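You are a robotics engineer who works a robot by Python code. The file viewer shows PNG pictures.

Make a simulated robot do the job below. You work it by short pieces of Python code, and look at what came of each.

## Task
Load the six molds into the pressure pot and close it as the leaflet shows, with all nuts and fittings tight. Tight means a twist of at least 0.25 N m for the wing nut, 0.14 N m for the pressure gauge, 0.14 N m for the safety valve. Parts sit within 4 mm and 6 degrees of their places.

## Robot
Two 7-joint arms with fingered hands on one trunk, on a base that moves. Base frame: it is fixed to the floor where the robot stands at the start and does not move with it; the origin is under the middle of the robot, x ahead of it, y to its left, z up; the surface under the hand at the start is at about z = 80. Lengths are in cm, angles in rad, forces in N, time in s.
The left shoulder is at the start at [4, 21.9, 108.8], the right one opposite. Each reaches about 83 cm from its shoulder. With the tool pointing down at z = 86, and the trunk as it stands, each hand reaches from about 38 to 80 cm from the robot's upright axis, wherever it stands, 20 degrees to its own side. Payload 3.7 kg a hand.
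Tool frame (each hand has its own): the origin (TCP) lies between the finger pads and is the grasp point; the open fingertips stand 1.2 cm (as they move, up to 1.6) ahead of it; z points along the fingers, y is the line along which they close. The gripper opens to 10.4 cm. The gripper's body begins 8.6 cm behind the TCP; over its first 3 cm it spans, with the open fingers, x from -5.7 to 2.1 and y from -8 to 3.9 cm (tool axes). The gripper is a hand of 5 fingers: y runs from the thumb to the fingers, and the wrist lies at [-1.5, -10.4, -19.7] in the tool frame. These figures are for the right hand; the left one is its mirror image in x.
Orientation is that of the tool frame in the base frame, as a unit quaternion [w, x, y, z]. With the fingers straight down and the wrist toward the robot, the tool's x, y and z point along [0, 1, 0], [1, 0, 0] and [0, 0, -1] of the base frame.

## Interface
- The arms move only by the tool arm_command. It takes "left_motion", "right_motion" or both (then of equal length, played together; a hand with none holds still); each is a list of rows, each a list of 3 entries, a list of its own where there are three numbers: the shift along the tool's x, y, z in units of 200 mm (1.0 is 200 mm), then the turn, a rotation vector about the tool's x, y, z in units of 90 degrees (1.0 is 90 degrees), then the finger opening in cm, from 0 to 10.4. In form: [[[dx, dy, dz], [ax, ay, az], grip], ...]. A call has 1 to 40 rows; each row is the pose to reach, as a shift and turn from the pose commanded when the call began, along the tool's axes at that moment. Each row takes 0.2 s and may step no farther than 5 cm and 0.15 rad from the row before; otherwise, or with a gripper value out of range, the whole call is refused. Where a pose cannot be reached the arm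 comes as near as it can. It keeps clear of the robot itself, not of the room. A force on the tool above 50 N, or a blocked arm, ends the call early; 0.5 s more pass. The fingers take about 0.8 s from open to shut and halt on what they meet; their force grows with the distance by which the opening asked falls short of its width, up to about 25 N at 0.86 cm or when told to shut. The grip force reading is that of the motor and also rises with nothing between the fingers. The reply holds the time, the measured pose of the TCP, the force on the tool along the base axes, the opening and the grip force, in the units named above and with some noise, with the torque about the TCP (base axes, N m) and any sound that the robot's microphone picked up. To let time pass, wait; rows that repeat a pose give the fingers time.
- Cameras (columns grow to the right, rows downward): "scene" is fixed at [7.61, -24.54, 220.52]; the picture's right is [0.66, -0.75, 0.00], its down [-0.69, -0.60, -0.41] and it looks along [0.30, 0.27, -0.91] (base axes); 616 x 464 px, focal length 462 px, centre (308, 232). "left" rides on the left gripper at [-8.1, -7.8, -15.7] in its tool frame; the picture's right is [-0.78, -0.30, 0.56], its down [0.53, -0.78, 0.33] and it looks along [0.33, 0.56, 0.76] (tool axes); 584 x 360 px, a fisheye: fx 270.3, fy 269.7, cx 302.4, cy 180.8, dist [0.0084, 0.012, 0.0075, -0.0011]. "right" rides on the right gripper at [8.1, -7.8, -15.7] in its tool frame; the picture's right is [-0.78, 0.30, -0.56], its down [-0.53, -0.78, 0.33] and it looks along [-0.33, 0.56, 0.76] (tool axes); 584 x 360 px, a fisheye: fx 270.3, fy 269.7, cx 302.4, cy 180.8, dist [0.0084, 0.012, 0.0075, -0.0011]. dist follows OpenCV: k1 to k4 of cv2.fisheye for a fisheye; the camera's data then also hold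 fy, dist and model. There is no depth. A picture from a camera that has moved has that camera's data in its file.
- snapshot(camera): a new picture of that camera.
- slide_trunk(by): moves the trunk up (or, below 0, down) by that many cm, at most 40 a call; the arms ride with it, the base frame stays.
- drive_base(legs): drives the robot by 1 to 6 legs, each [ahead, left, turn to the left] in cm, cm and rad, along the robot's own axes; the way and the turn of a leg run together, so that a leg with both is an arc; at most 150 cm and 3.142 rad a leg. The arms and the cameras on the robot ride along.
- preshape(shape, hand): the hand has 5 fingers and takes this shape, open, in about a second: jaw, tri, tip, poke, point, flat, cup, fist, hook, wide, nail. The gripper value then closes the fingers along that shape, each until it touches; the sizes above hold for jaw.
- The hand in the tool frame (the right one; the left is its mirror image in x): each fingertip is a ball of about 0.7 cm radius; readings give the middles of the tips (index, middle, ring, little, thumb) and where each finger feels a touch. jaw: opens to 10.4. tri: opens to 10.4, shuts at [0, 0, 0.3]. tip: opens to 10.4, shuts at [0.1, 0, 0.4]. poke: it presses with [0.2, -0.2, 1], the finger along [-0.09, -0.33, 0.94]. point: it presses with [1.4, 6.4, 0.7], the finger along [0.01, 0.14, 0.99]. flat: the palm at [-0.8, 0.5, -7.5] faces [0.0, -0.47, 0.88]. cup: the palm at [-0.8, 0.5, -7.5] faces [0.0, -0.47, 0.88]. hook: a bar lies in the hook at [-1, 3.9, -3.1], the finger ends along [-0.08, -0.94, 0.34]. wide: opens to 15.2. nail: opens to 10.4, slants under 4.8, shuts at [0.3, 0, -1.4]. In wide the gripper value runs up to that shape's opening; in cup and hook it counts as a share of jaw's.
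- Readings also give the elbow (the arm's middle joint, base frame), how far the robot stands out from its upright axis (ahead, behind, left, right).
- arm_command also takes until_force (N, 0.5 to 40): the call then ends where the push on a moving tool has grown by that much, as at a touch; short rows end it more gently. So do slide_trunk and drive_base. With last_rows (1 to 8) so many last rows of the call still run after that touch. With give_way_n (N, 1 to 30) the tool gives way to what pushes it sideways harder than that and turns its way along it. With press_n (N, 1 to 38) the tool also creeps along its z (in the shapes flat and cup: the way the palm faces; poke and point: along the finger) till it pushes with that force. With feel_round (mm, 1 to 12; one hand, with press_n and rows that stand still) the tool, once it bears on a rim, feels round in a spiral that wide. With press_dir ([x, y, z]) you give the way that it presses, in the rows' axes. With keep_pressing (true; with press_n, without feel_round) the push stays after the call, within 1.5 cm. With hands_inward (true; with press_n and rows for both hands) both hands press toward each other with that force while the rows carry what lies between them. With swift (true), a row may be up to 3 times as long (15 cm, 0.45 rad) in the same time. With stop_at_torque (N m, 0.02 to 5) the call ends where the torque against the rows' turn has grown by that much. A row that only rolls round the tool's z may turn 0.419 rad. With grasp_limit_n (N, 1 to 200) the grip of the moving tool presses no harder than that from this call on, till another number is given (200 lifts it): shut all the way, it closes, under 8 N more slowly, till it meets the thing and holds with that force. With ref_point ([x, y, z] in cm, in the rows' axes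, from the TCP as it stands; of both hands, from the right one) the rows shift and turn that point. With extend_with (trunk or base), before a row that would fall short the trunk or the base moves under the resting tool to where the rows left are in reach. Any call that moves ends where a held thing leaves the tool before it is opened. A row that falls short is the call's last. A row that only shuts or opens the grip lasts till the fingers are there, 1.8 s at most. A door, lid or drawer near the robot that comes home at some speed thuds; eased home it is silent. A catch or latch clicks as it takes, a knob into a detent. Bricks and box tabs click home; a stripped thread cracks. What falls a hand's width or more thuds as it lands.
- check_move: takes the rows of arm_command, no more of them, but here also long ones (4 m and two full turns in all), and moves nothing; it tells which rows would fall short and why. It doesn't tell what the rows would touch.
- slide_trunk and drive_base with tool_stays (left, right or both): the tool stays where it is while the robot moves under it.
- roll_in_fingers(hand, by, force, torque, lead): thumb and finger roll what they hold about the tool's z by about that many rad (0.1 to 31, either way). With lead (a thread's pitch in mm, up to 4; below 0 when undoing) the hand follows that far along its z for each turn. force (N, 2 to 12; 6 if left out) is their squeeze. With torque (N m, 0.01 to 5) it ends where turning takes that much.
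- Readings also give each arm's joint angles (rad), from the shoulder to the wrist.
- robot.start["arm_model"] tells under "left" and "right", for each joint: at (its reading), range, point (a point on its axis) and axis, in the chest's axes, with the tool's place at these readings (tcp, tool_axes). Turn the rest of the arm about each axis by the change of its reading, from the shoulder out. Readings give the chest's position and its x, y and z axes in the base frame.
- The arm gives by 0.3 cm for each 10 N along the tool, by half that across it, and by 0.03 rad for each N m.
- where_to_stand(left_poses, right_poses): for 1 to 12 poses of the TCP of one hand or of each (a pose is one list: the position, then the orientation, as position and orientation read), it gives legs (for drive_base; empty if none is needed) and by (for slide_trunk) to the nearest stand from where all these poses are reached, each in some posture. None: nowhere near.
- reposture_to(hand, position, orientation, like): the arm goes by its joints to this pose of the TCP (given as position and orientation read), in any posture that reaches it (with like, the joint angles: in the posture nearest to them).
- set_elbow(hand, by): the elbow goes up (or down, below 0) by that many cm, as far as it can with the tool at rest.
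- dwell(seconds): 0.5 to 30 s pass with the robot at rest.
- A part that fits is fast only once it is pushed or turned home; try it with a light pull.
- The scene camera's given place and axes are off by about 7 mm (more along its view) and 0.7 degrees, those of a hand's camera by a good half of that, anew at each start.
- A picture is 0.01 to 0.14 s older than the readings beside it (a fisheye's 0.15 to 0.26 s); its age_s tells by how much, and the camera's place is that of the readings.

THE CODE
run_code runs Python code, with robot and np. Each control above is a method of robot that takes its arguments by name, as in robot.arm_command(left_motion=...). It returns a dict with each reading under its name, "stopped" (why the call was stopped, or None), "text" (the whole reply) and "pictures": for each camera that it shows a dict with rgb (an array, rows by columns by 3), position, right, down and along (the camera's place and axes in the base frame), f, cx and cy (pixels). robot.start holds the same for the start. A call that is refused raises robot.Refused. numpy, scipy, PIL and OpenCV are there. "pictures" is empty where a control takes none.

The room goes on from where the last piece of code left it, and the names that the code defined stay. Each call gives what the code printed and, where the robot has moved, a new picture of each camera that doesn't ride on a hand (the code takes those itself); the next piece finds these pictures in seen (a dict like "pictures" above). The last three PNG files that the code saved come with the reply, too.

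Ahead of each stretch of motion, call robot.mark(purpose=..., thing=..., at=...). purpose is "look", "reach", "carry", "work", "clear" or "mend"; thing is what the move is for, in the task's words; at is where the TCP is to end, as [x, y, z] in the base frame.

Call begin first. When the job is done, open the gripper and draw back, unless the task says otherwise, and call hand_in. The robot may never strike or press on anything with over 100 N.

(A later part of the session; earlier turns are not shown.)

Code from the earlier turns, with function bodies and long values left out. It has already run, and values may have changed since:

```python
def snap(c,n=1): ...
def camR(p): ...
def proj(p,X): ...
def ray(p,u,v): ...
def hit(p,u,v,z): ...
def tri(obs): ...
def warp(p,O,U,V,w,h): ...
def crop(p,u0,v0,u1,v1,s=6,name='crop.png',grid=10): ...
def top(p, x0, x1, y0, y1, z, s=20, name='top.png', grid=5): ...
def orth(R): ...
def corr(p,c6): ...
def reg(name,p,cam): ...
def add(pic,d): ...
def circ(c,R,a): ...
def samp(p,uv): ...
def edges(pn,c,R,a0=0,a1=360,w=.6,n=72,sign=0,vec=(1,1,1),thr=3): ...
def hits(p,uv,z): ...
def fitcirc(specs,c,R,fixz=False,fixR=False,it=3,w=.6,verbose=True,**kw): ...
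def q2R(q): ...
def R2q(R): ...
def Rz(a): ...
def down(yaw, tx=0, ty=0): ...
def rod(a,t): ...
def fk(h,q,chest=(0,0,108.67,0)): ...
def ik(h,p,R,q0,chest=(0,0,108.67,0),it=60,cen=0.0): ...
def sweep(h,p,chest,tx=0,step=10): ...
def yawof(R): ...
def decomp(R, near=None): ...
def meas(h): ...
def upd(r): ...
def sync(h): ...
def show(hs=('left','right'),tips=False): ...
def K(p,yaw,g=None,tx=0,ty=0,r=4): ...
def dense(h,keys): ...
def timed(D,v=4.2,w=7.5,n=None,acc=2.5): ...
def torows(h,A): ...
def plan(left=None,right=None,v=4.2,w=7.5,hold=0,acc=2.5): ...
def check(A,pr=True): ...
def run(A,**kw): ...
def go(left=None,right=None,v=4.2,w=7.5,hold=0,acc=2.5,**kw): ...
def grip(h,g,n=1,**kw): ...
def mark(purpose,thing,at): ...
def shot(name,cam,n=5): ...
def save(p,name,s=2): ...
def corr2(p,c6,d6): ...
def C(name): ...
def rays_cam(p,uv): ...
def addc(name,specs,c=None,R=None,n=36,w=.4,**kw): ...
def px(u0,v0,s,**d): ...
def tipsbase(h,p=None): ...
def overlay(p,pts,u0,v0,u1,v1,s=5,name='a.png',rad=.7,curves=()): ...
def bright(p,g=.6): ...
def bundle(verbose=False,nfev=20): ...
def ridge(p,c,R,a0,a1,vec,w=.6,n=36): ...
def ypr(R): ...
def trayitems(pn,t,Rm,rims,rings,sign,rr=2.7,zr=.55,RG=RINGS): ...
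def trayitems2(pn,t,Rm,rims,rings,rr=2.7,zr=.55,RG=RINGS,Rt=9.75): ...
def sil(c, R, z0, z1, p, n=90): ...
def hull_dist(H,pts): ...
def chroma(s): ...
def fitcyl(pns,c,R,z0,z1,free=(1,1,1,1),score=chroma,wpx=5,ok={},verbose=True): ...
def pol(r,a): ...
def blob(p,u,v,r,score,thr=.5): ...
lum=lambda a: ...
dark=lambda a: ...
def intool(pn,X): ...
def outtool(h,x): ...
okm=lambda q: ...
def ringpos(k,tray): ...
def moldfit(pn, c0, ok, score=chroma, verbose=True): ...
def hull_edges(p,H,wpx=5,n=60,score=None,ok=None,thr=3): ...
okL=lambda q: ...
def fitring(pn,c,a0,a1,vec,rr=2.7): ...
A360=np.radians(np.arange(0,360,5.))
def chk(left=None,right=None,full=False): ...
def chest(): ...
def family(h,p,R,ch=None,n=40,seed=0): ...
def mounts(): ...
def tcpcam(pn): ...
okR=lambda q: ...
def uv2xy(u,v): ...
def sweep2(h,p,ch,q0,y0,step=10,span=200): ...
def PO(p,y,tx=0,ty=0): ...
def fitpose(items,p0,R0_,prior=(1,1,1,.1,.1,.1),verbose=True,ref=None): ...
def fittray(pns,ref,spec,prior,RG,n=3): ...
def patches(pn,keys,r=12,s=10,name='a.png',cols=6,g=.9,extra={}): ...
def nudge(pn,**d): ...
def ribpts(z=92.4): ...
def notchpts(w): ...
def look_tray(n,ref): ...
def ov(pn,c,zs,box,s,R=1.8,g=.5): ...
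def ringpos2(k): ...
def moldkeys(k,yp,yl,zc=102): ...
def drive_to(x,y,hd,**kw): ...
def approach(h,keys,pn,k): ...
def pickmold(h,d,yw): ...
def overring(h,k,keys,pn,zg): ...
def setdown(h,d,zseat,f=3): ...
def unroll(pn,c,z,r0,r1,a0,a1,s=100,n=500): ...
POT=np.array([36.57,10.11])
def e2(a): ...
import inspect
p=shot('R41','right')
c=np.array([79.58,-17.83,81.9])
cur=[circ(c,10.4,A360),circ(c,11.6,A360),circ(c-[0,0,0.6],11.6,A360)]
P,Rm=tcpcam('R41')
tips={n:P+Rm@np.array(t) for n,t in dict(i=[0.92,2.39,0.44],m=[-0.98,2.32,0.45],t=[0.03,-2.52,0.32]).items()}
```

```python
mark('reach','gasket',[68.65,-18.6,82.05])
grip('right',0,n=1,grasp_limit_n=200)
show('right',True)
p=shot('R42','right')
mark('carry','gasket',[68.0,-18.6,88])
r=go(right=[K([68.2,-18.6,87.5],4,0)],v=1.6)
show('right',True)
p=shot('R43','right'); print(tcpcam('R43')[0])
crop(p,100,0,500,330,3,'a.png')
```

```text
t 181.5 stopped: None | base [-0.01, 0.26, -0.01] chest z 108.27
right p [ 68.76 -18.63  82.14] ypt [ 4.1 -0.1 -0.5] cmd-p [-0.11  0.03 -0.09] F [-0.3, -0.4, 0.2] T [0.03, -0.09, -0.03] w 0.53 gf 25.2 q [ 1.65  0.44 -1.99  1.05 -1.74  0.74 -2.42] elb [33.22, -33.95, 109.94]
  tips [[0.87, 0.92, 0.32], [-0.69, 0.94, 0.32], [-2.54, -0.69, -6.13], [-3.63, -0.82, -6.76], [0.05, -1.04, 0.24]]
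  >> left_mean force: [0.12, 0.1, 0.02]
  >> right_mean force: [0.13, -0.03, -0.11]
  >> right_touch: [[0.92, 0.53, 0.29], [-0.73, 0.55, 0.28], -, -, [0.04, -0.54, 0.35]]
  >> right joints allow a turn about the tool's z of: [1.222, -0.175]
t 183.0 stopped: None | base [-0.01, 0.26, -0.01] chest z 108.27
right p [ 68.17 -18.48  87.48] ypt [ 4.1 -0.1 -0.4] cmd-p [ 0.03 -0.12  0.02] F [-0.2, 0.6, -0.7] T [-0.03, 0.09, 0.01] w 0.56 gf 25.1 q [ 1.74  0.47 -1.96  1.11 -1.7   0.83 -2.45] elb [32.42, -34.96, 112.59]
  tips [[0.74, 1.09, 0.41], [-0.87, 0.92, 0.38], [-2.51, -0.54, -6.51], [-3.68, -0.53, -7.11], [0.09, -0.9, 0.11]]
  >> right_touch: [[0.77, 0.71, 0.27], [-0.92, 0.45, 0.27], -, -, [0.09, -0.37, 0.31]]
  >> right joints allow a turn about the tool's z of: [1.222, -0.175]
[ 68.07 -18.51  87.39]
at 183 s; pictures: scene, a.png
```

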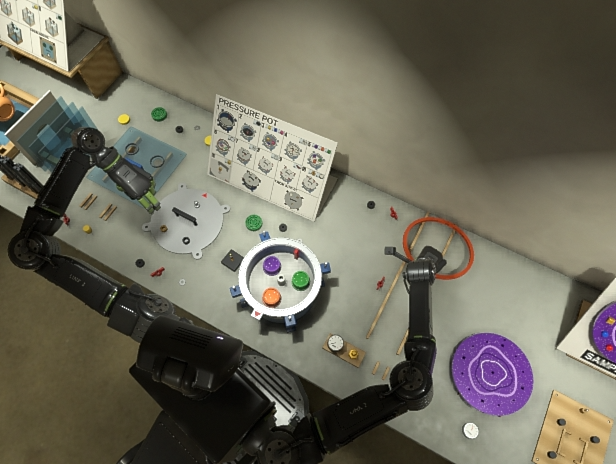

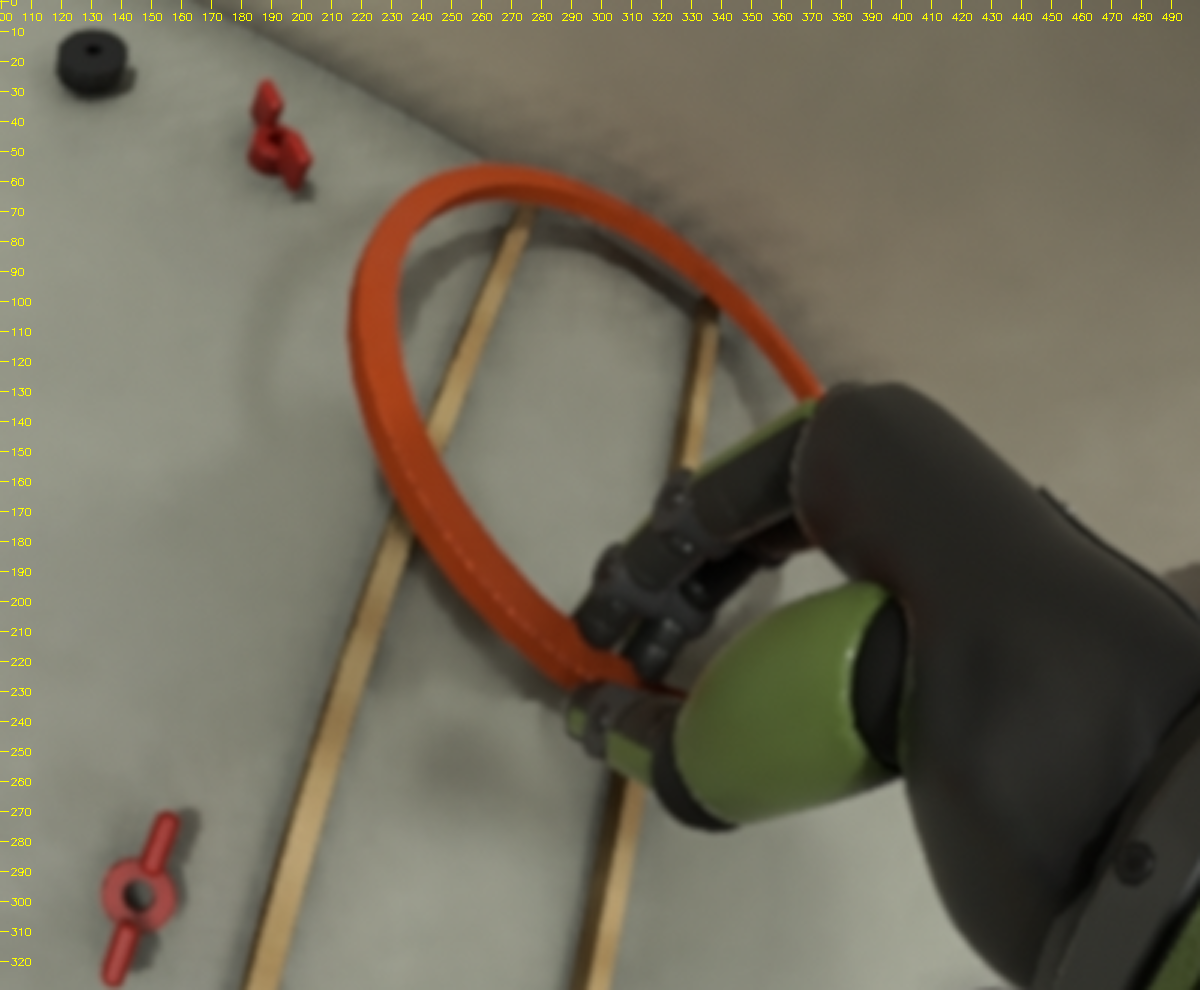

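```python
from scipy.optimize import least_squares
from scipy.spatial.transform import Rotation as Rot
from scipy.ndimage import map_coordinates
def orange(rgb):
    f=rgb.astype(float)+4
    return (f[...,0]-f[...,1])/(f[...,0]+f[...,1])
def ringgeo(x,ang,ri=10.4,ro=11.6,th=0.6):
    c=x[:3]; Rm=Rot.from_rotvec([x[3],x[4],0]).as_matrix()
    e=np.stack([np.cos(ang),np.sin(ang),0*ang],1)
    cs=[c+(e*r+[0,0,dz])@Rm.T for r,dz in ((ri,0),(ro,0),(ro,-th),(ri,-th))]
    return np.stack(cs,1)
def gasfit(pns,x0,angs=None,W=6,its=4,verbose=True,free=(1,1,1,1,1),geo=(10.4,11.6,0.6),fitgeo=False,pri=None):
    x=np.array(x0,float); geo=np.array(geo,float)
    for it in range(its):
        obs=[]
        for pn in pns:
            p=C(pn); rgb=p['rgb'].astype(float); sc=rgb[...,0]-rgb[...,1]
            A=np.radians(angs[pn] if angs and pn in angs else np.arange(0,360,4.))
            G=ringgeo(x,A,*geo); U=proj(p,G); m=U.mean(1)
            m2=proj(p,ringgeo(x,A+0.01,*geo)).mean(1); t=m2-m; t/=np.linalg.norm(t,axis=1)[:,None]; n=np.stack([-t[:,1],t[:,0]],1)
            w=W if it<2 else W/2
            if pn[0]=='S': w=min(w,3)
            for i in range(len(A)):
                d=(U[i]-m[i])@n[i]; lo,hi=d.min(),d.max()
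                s=np.arange(lo-w-2,hi+w+2,0.1); q=m[i]+s[:,None]*n[i]
                if q.min()<1 or q[:,0].max()>rgb.shape[1]-2 or q[:,1].max()>rgb.shape[0]-2: continue
                v=map_coordinates(sc,[q[:,1],q[:,0]],order=1)
                if v.max()<35: continue
                g=np.gradient(np.convolve(v,np.ones(11)/11,'same'))
                ok=np.ones(len(s),bool); ok[:8]=ok[-8:]=False
                for side,e in ((0,lo),(1,hi)):
                    sel=ok&(abs(s-e)<w)
                    gg=(g if side==0 else -g)*sel
                    j=gg.argmax()
                    if gg[j]<0.6: continue
                    k=slice(max(j-8,0),j+9); ww=np.clip(gg[k]-0.5*gg[j],0,None); se=(s[k]*ww).sum()/ww.sum()
                    obs.append((pn,A[i],side,m[i]+se*n[i],n[i]))
        grp={}
        for o in obs: grp.setdefault(o[0],[]).append(o)
        grp={k:(np.array([o[1] for o in v]),np.array([o[2] for o in v]),np.array([o[3] for o in v]),np.array([o[4] for o in v])) for k,v in grp.items()}
        fr=np.array(free,bool); xs=x.copy()
        def res(y):
            z=xs.copy(); z[fr]=y[:fr.sum()]; ge=y[fr.sum():] if fitgeo else geo; out=[]
            for pn,(A,sd,q,n) in grp.items():
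                U=proj(C(pn),ringgeo(z,A,*ge)); d=((U-q[:,None])*n[:,None]).sum(2)
                out.append(np.where(sd==0,d.min(1),d.max(1)))
            if pri is not None: out.append(pri(z))
            return np.concatenate(out)
        y0=np.r_[x[fr],geo] if fitgeo else x[fr]
        so=least_squares(res,y0,loss='soft_l1',f_scale=0.5)
        x[fr]=so.x[:fr.sum()]
        if fitgeo: geo=so.x[fr.sum():]
    if verbose: print('gas',x[:3].round(2),'tilt deg',np.degrees(x[3:]).round(2),'geo',geo.round(2),'n',{k:len(v[0]) for k,v in grp.items()},'med',np.median(abs(so.fun)).round(2))
    return x
xg0=gasfit(['R40','R41','S40'],[79.58,-17.83,81.9,0,0],fitgeo=True)
xg1=gasfit(['R42'],xg0)
s=shot('S43','scene')
x=np.array([79,-17.8,85.3,0,np.radians(10)])
xg=gasfit(['R43'],x,W=14,its=6)
xg=gasfit(['R43','S43'],xg)
G=ringgeo(xg,A360)
overlay(C('R43'),[],200,40,400,260,5,'a.png',curves=[G[:,i] for i in range(4)])
```

```text
gas [ 79.64 -17.8   82.08] tilt deg [-0.06 -0.33] geo [10.48 11.47  0.96] n {'R40': 136, 'R41': 120, 'S40': 148} med 0.4
gas [ 79.46 -17.82  82.05] tilt deg [0.09 0.06] geo [10.4 11.6  0.6] n {'R42': 114} med 0.55
gas [ 78.7  -18.05  85.64] tilt deg [-0.29 10.79] geo [10.4 11.6  0.6] n {'R43': 109} med 0.61
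gas [ 78.1  -18.25  86.3 ] tilt deg [-0.79 11.74] geo [10.4 11.6  0.6] n {'R43': 107, 'S43': 158} med 0.94
at 183 s; pictures: a.png
```

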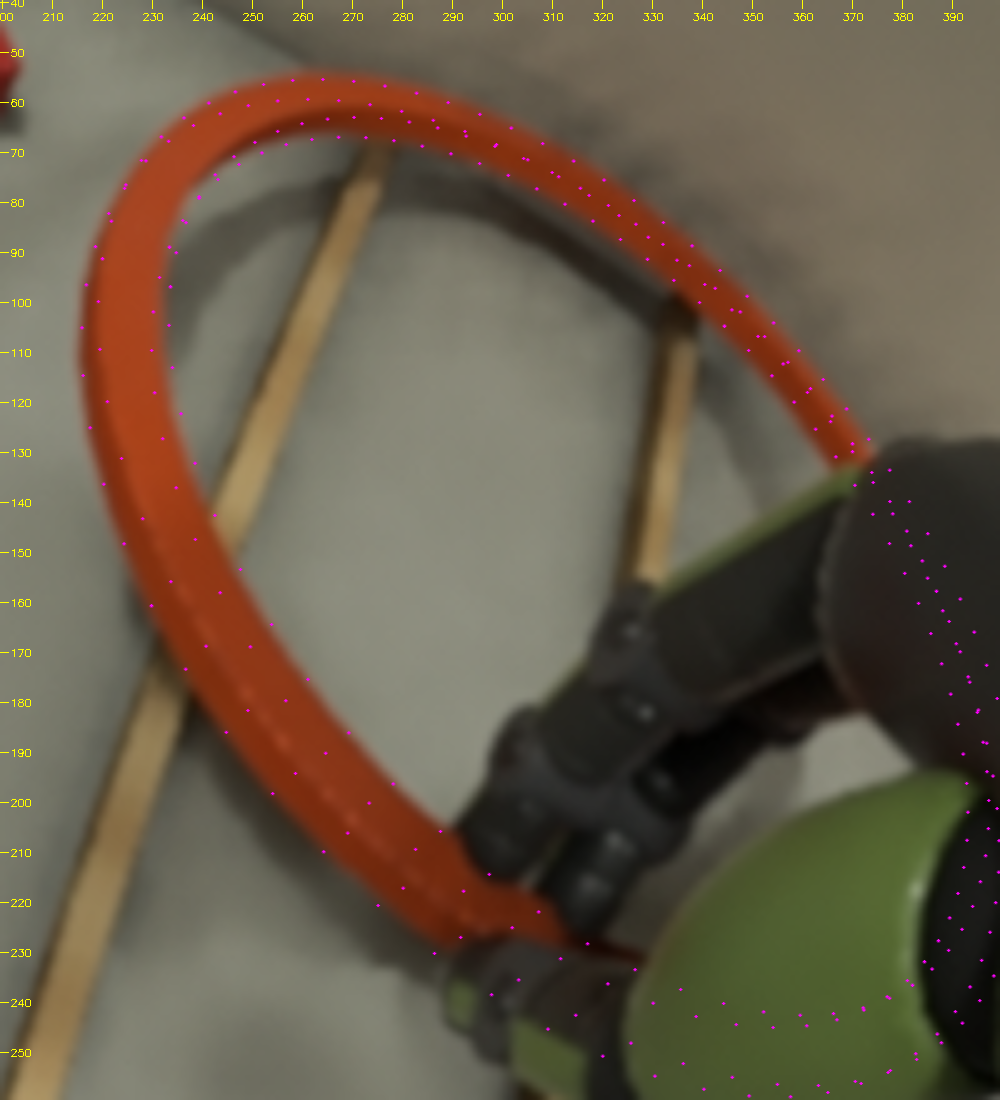

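```python
GEO=(10.5,11.5,0.95)
xa=gasfit(['R43'],[78.7,-18.05,85.64,0,0.19],geo=GEO)
xb=gasfit(['R43','S43'],xa,geo=GEO)
xb=gasfit(['R43','S43'],xa,geo=GEO,fitgeo=True)
p=shot('R44','right')
xa=gasfit(['R44'],xa,geo=GEO)
P,Rm=tcpcam('R44')
print('centre in tool',Rm.T@(xa[:3]-P))
print(down(4,0,0).round(2)); print(down(4,10,0).round(2)); print(down(4,0,10).round(2))
G=ringgeo(xa,A360,*GEO)
overlay(C('S43'),[],385,200,490,295,10,'a.png',curves=[G[:,i] for i in range(4)])
```

```text
gas [ 78.75 -18.05  85.77] tilt deg [-0.27 10.72] geo [10.5  11.5   0.95] n {'R43': 108} med 0.17
gas [ 78.23 -18.21  86.31] tilt deg [-0.39 11.56] geo [10.5  11.5   0.95] n {'R43': 107, 'S43': 158} med 0.86
gas [ 78.26 -18.35  86.33] tilt deg [-0.61 12.31] geo [10.72 11.69  0.9 ] n {'R43': 106, 'S43': 160} med 0.56
gas [ 78.76 -18.05  85.76] tilt deg [-0.3  10.71] geo [10.5  11.5   0.95] n {'R44': 108} med 0.2
centre in tool [-0.28 10.7   1.61]
[[-0.07  1.    0.  ]
 [ 1.    0.07  0.  ]
 [ 0.    0.   -1.  ]]
[[-0.07  0.98 -0.17]
 [ 1.    0.07 -0.01]
 [ 0.   -0.17 -0.98]]
[[-0.07  1.   -0.01]
 [ 0.98  0.07  0.17]
 [ 0.17  0.   -0.98]]
at 183 s; pictures: a.png
```

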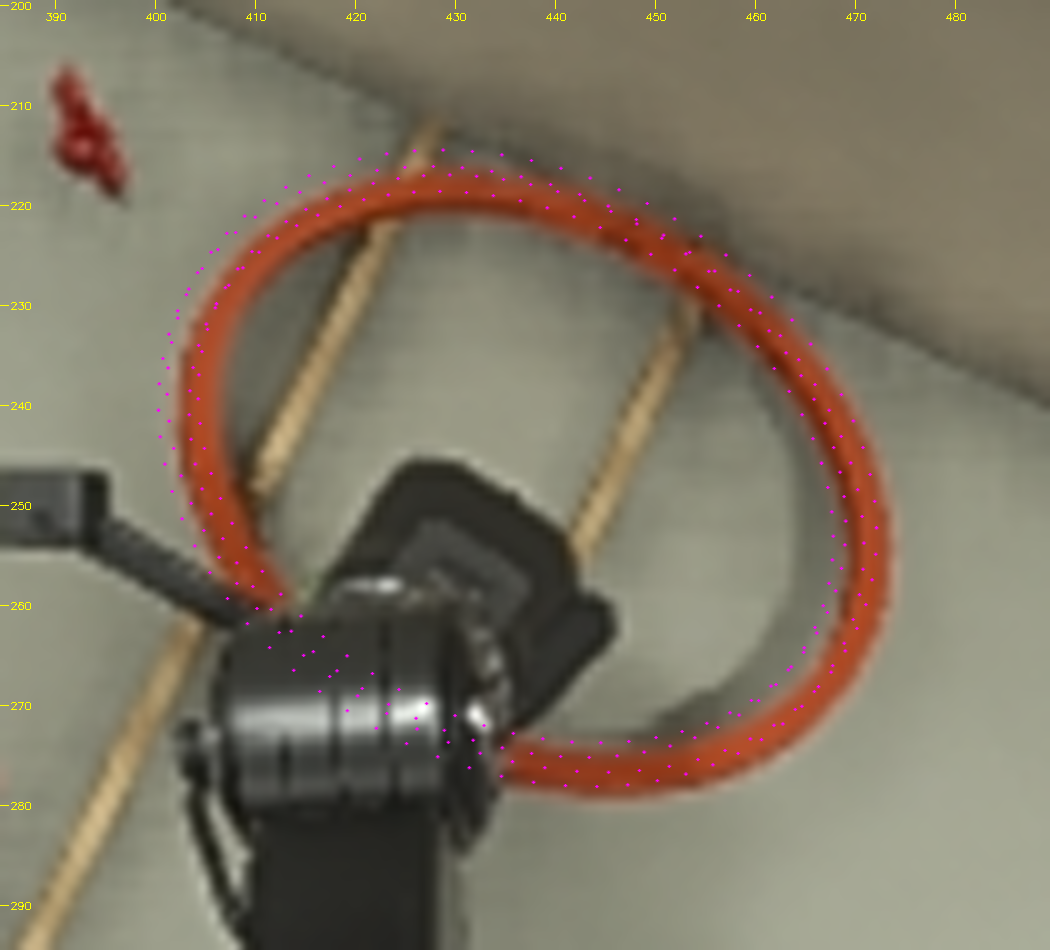

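```python
gasfit(['S40'],xg0,geo=GEO,free=(1,1,0,0,0)); gasfit(['R40','R41'],xg0,geo=GEO); gasfit(['S43'],xa,geo=GEO,free=(1,1,0,0,0))
def gas_tcp(cen,yaw,tx,ct):
    R_=down(yaw,tx,0); return np.array(cen)-R_@ct
ct=Rm.T@(xa[:3]-P)
print(ct, POT)
for tx in (-10.5,-8):
    for yaw in (12,30):
        tp=gas_tcp([POT[0],POT[1],94.4],yaw,tx,ct)
        ks=[K([66,-18,96],4,0,tx*0.5),K([50,-12,103.5],15,0,tx),K(tp+[0,0,8.5],yaw,0,tx),K(tp+[0,0,1],yaw,0,tx)]
        print(tx,yaw,tp.round(2),chk(right=ks))
```

```text
gas [ 79.73 -17.67  82.08] tilt deg [-0.06 -0.33] geo [10.5  11.5   0.95] n {'S40': 150} med 0.16
gas [ 79.65 -17.85  82.08] tilt deg [-0.08 -0.25] geo [10.5  11.5   0.95] n {'R40': 136, 'R41': 120} med 0.39
gas [ 78.6  -18.79  85.76] tilt deg [-0.3  10.71] geo [10.5  11.5   0.95] n {'S43': 158} med 0.46
[-0.28 10.7   1.61] [36.57 10.11]
-10.5 12 [25.94  8.13 94.04] right rows 16-18/18 from [26.  8. 98. 12.] to [26.  8. 95. 12.] (row 16: the arm would meet the robot's body; short by 2.3 cm and 0.0 rad; the last pose is in 
-10.5 30 [27.07  4.95 94.04] right rows 18-18/18 from [27.  5. 95. 30.] to [27.  5. 95. 30.] (row 18: joint 4 at its end (1 is at the shoulder); short by 0.9 cm and 0.0 rad; the last pose 
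-8 12 [25.93  8.13 94.51] right rows 16-18/18 from [26.  8. 99. 12.] to [26.  8. 96. 12.] (row 16: the arm would meet the robot's body; short by 0.7 cm and 0.0 rad; the last pose is in 
-8 30 [27.06  4.94 94.51] ok 18
at 183 s; pictures: scene
```

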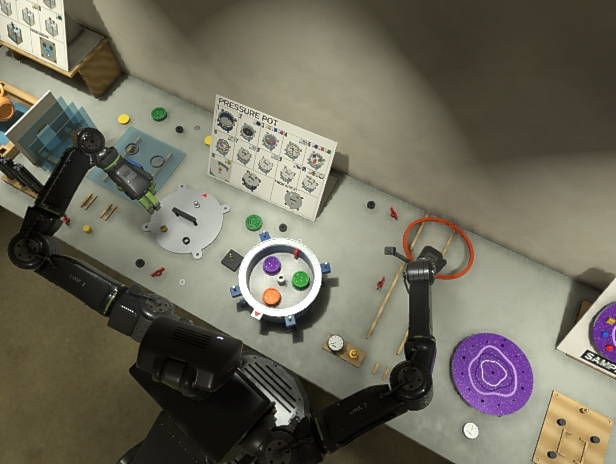

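```python
import cv2
a=cv2.cvtColor(C('S40')['rgb'],cv2.COLOR_RGB2GRAY).astype(np.float32); b=cv2.cvtColor(C('S43')['rgb'],cv2.COLOR_RGB2GRAY).astype(np.float32)
for (u0,v0,u1,v1) in ((200,90,340,230),(440,320,616,464),(360,190,404,225)):
    print(cv2.phaseCorrelate(a[v0:v1,u0:u1],b[v0:v1,u0:u1]))
xs=gasfit(['S43'],xa,geo=GEO)
xs=gasfit(['S43'],xa,geo=GEO,pri=lambda z:np.array([5*(z[2]-85.76)]))
G=ringgeo(xs,A360,*GEO)
overlay(C('S43'),[],385,200,490,295,10,'a.png',curves=[G[:,i] for i in range(4)])
G=ringgeo(xa,A360,*GEO)
overlay(C('R44'),[],200,40,400,260,5,'b.png',curves=[G[:,i] for i in range(4)])
```

```text
((-0.00302993743451907, -0.0009741476074225375), 0.9992706980383782)
((0.003156510959570369, 0.004889297449011565), 0.9978169214026428)
((0.5152207296628042, 0.0018378706040174109), 0.9998391963449526)
gas [ 79.16 -18.73  84.91] tilt deg [-0.97 12.43] geo [10.5  11.5   0.95] n {'S43': 158} med 0.15
gas [ 78.81 -18.76  85.61] tilt deg [-0.98 12.99] geo [10.5  11.5   0.95] n {'S43': 158} med 0.17
at 183 s; pictures: a.png, b.png
```

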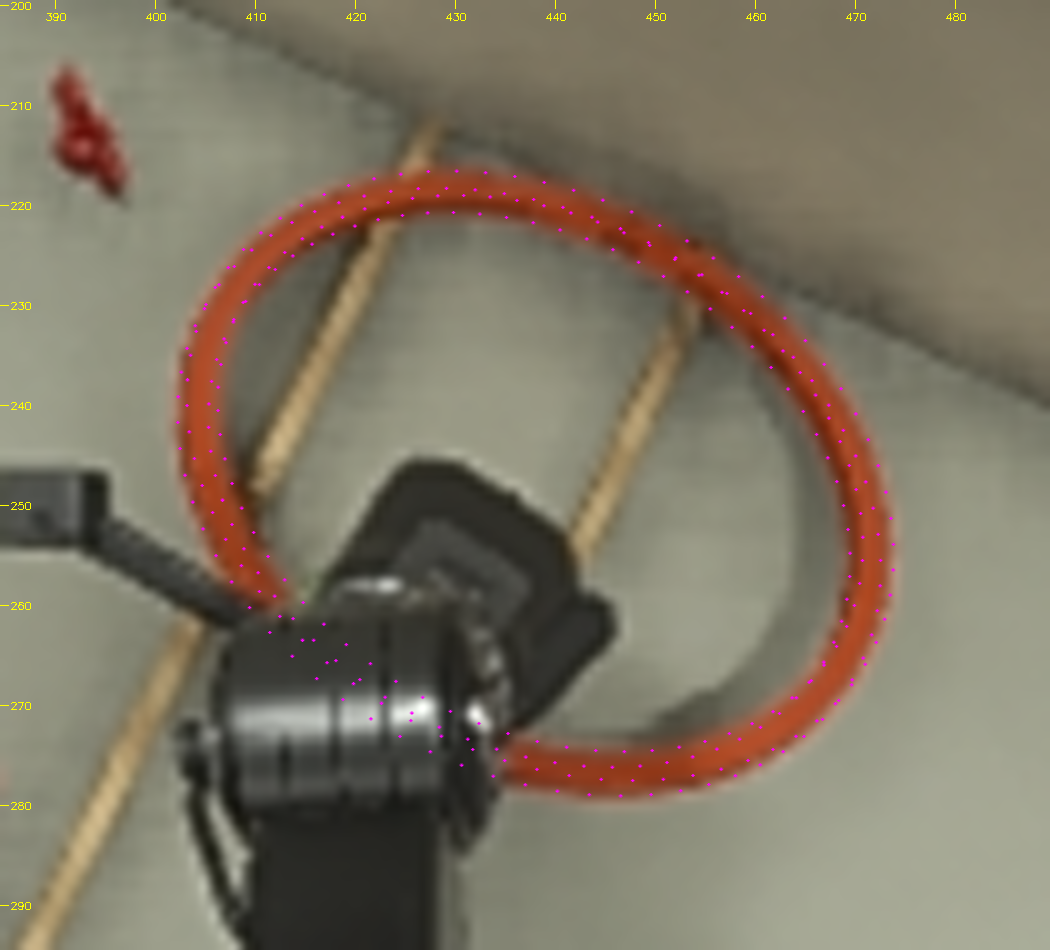

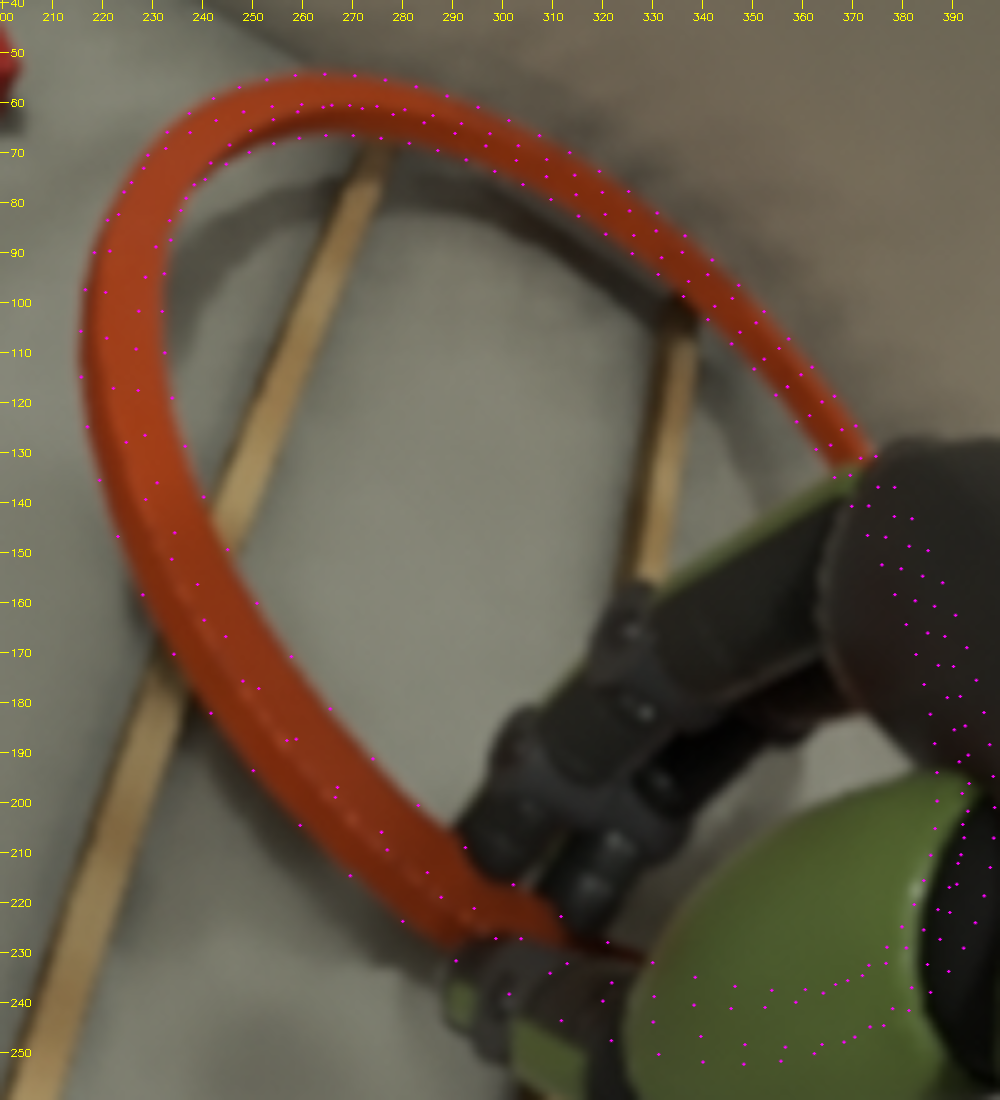

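```python
def red(rgb):
    f=rgb.astype(float); return f[...,0]-f[...,1]
for pn in ('R40','R41','R42','R43','R44'):
    p=C(pn); out=[]
    for X,sc,r in (([58.18,-11.96,81.3],dark,5),([78.7,7.4,81],dark,14)):
        u,v=proj(p,X)
        if 5<u<579 and 5<v<355:
            b=blob(p,u,v,r,sc); out.append(hit(p,b[0],b[1],X[2]).round(2))
    print(pn,out)
s=shot('S44','scene')
xs=gasfit(['S44'],xa,geo=GEO)
crop(s,385,200,490,295,10,'a.png')
```

```text
R40 [array([ 58.06, -12.05,  81.3 ]), array([78.51,  7.06, 81.  ])]
R41 [array([ 58.13, -11.92,  81.3 ])]
R42 [array([ 58.12, -11.93,  81.3 ])]
R43 [array([ 58.11, -12.05,  81.3 ]), array([78.64,  7.23, 81.  ])]
R44 [array([ 58.1 , -12.05,  81.3 ]), array([78.64,  7.24, 81.  ])]
gas [ 79.16 -18.73  84.92] tilt deg [-1.01 12.46] geo [10.5  11.5   0.95] n {'S44': 158} med 0.13
at 183 s; pictures: a.png
```

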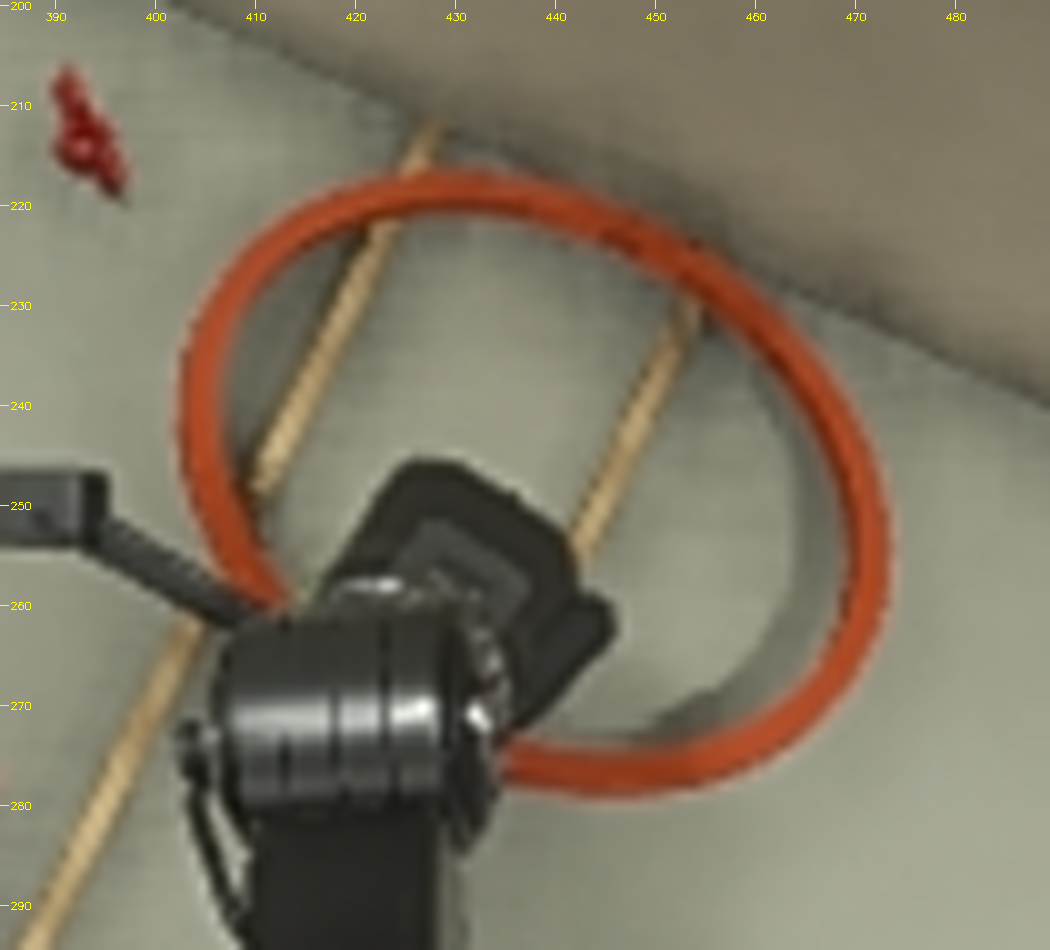

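```python
upd(robot.dwell(seconds=0.5)); show('right',True)
p=shot('R45','right'); s=shot('S45','scene')
xa=gasfit(['R45'],xa,geo=GEO,W=10,its=5); xs=gasfit(['S45'],xs,geo=GEO); xb=gasfit(['R45','S45'],xa,geo=GEO)
crop(p,200,30,400,260,5,'a.png')
```

```text
t 183.6 stopped: None | base [-0.01, 0.26, -0.01] chest z 108.27
right p [ 68.17 -18.47  87.46] ypt [ 4.   0.  -0.5] cmd-p [ 0.03 -0.13  0.04] F [0.5, -0.2, -0.5] T [-0.02, 0.1, 0.0] w 0.56 gf 25.1 q [ 1.74  0.47 -1.96  1.11 -1.7   0.83 -2.45] elb [32.42, -34.96, 112.59]
  tips [[0.74, 1.09, 0.41], [-0.87, 0.92, 0.38], [-2.51, -0.54, -6.51], [-3.68, -0.53, -7.11], [0.09, -0.9, 0.11]]
  >> left_mean force: [-0.09, 0.23, 0.06]
  >> right_mean force: [0.31, -0.07, -0.5]
  >> right_touch: [[0.84, 0.68, 0.29], [-0.89, 0.48, 0.3], -, -, [0.16, -0.38, 0.24]]
gas [ 78.78 -18.89  85.4 ] tilt deg [-0.89 12.21] geo [10.5  11.5   0.95] n {'R45': 104} med 0.18
gas [ 79.19 -18.69  84.9 ] tilt deg [-0.96 12.41] geo [10.5  11.5   0.95] n {'S45': 158} med 0.13
gas [ 78.99 -18.82  85.2 ] tilt deg [-1.03 12.02] geo [10.5  11.5   0.95] n {'R45': 106, 'S45': 158} med 0.25
at 184 s; pictures: scene, a.png
```

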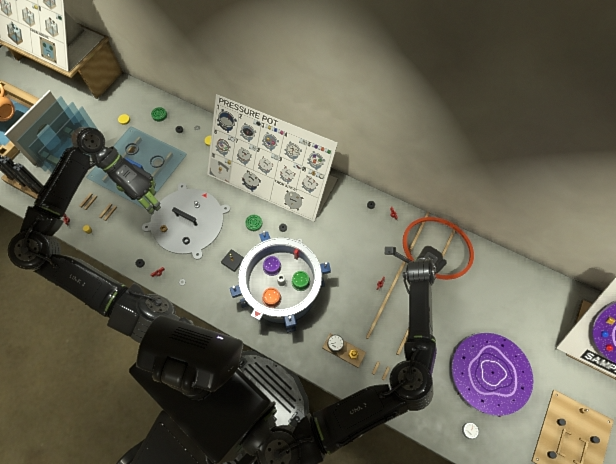

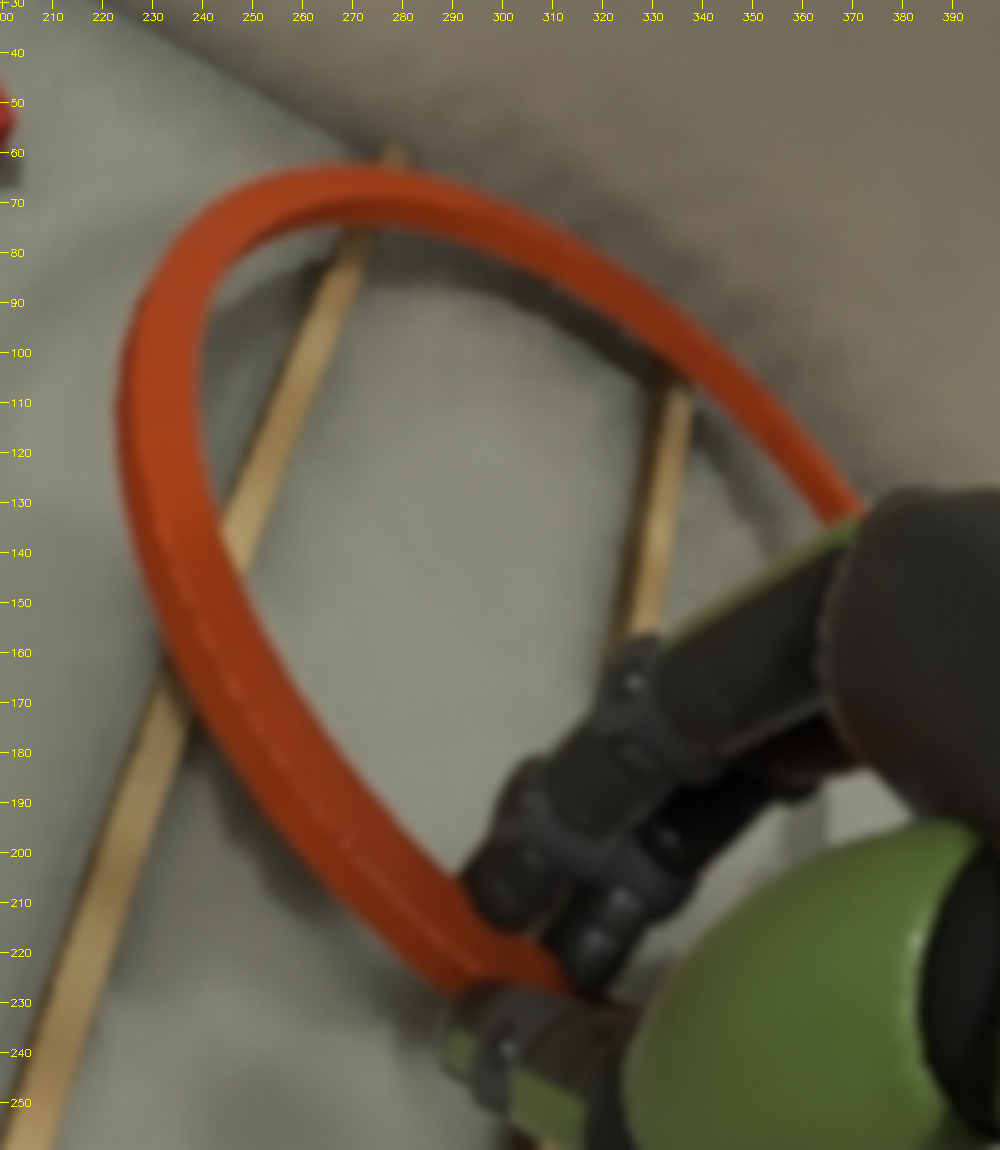

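```python
P,Rm=tcpcam('R45'); ct=Rm.T@(np.array([78.85,-18.87,85.35])-P); print(ct)
tp=gas_tcp([POT[0],POT[1],94.6],30,-8,ct); print(tp)
ks=[K([66,-18,96],4,0,-5),K([50,-12,102.5],15,0,-8,r=8),K(tp+[0,0,7.5],30,0,-8,r=3),K(tp+[0,0,3],30,0,-8)]
print(chk(right=ks))
A=plan(right=ks,v=3.0,acc=0.8,hold=2)
print(type(A), {k:len(v) for k,v in A.items()} if isinstance(A,dict) else len(A))
```

```text
[-1.11 10.72  2.01]
[26.58  5.62 95.1 ]
ok 17
<class 'dict'> {'right': 23}
at 184 s; pictures: scene
```

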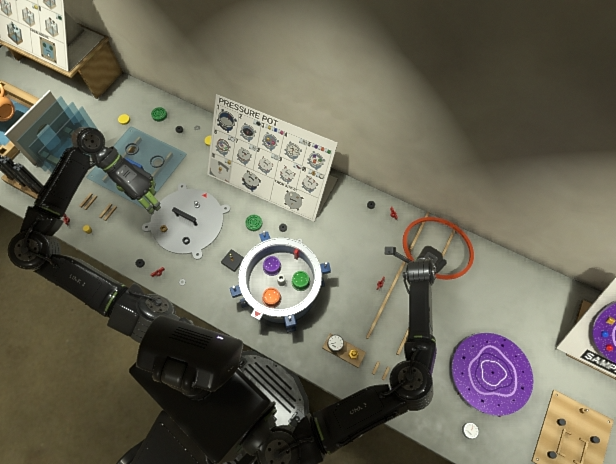

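```python
mark('carry','gasket',list(tp))
ks=[K([66,-18,96],4,0,-5),K([50,-12,102.5],15,0,-8,r=8),K(tp+[0,0,7.5],30,0,-8,r=3),K(tp+[0,0,4.5],30,0,-8)]
r=go(right=ks,v=2.6,acc=0.7,hold=2)
show('right',True)
p=shot('R46','right'); s=shot('S46','scene')
P,Rm=tcpcam('R46'); print(P)
crop(p,100,0,500,330,3,'a.png'); crop(s,225,220,345,340,8,'b.png')
```

```text
t 190.0 stopped: None | base [-0.01, 0.26, -0.01] chest z 108.47
right p [26.57  5.67 99.37] ypt [30.  -7.9 -0.2] cmd-p [ 0.01 -0.05  0.23] F [-0.7, 1.2, 0.0] T [0.04, 0.06, 0.06] w 0.44 gf 25.2 q [ 2.34  0.22 -1.65  2.44 -1.83  1.2  -1.26] elb [26.29, -26.85, 130.29]
  tips [[0.8, 0.07, 0.06], [-0.76, 1.11, 0.52], [-2.51, -0.54, -6.51], [-3.68, -0.53, -7.11], [-0.86, -0.91, 0.21]]
  >> left_mean force: [0.07, -0.04, 0.08]
  >> right_mean force: [-0.06, 0.13, -0.7]
  >> right_touch: [[0.76, -0.07, 0.61], [-0.89, 0.79, 0.28], -, -, [-0.5, -0.48, 0.26]]
  >> right joints allow a turn about the tool's z of: [6.283, -1.047]
[26.59  5.71 99.35]
at 190 s; pictures: scene, a.png, b.png
```

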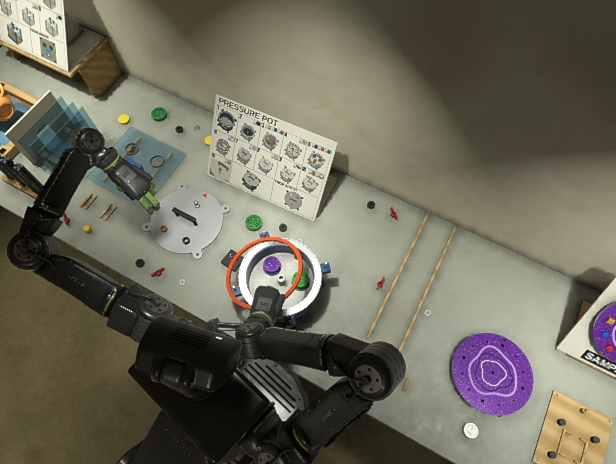

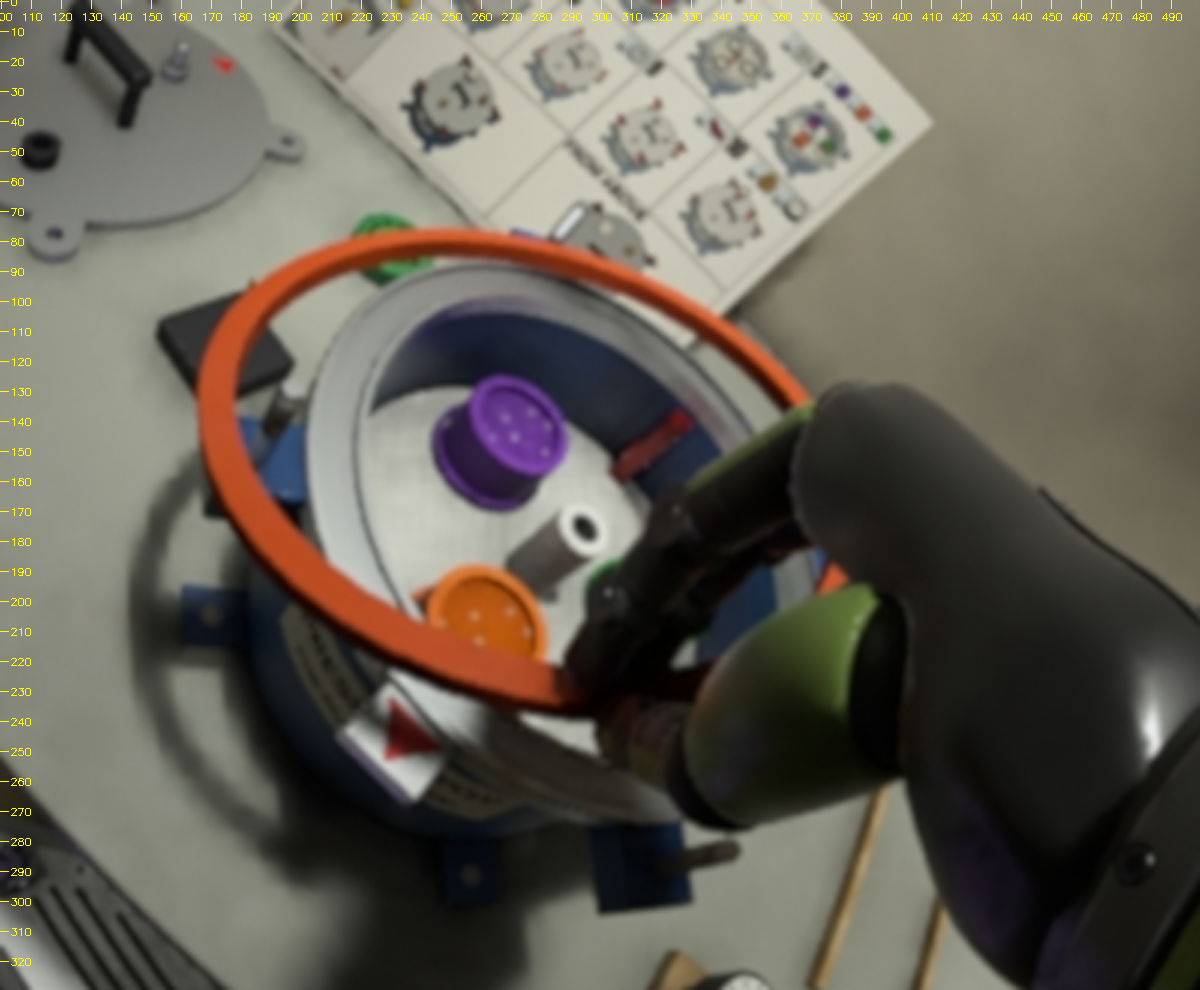

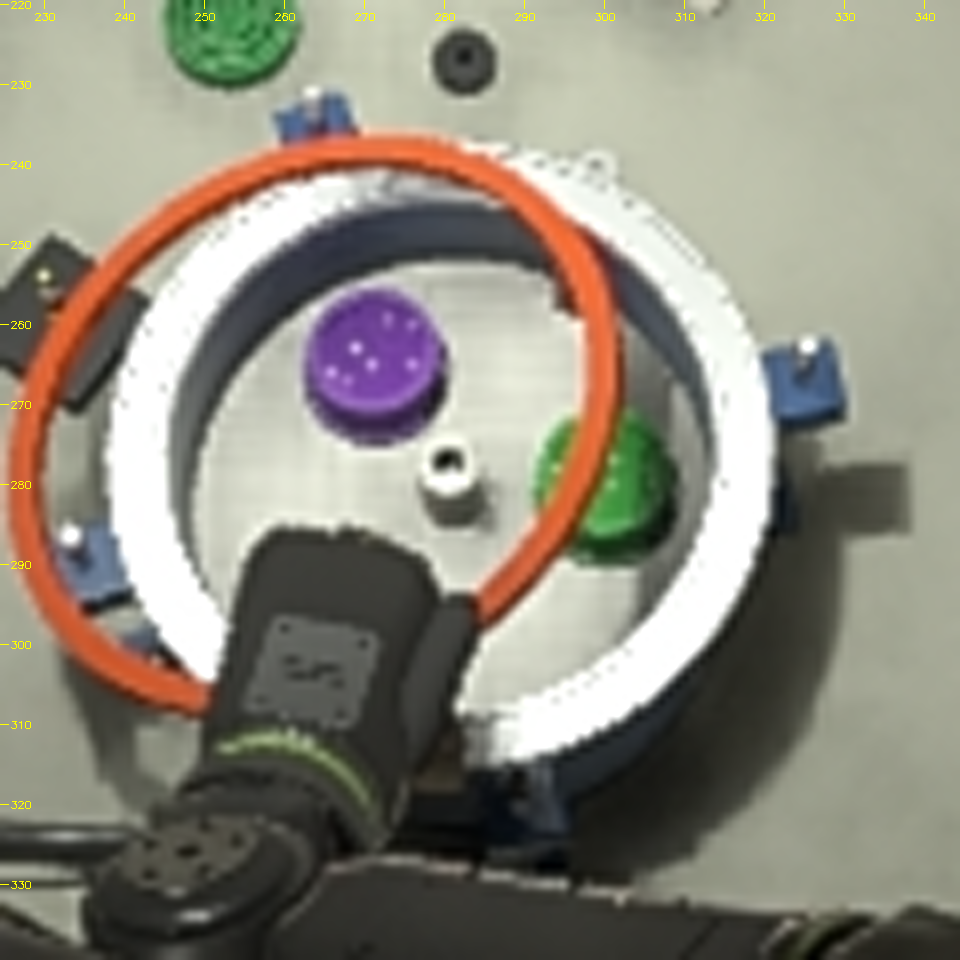

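```python
x0=np.array([33,13.5,98.3,np.radians(-8),np.radians(10)])
xs=gasfit(['S46'],x0,geo=GEO,its=8,pri=lambda z:np.array([1*(z[2]-98)]))
G=ringgeo(xs,A360,*GEO)
overlay(s,[],215,220,345,340,8,'b.png',curves=[G[:,i] for i in range(4)])
overlay(p,[],150,60,400,260,5,'a.png',curves=[G[:,i] for i in range(4)])
```

```text
gas [33.81 14.03 96.35] tilt deg [-18.85  -4.85] geo [10.5  11.5   0.95] n {'S46': 154} med 0.28
at 190 s; pictures: b.png, a.png
```

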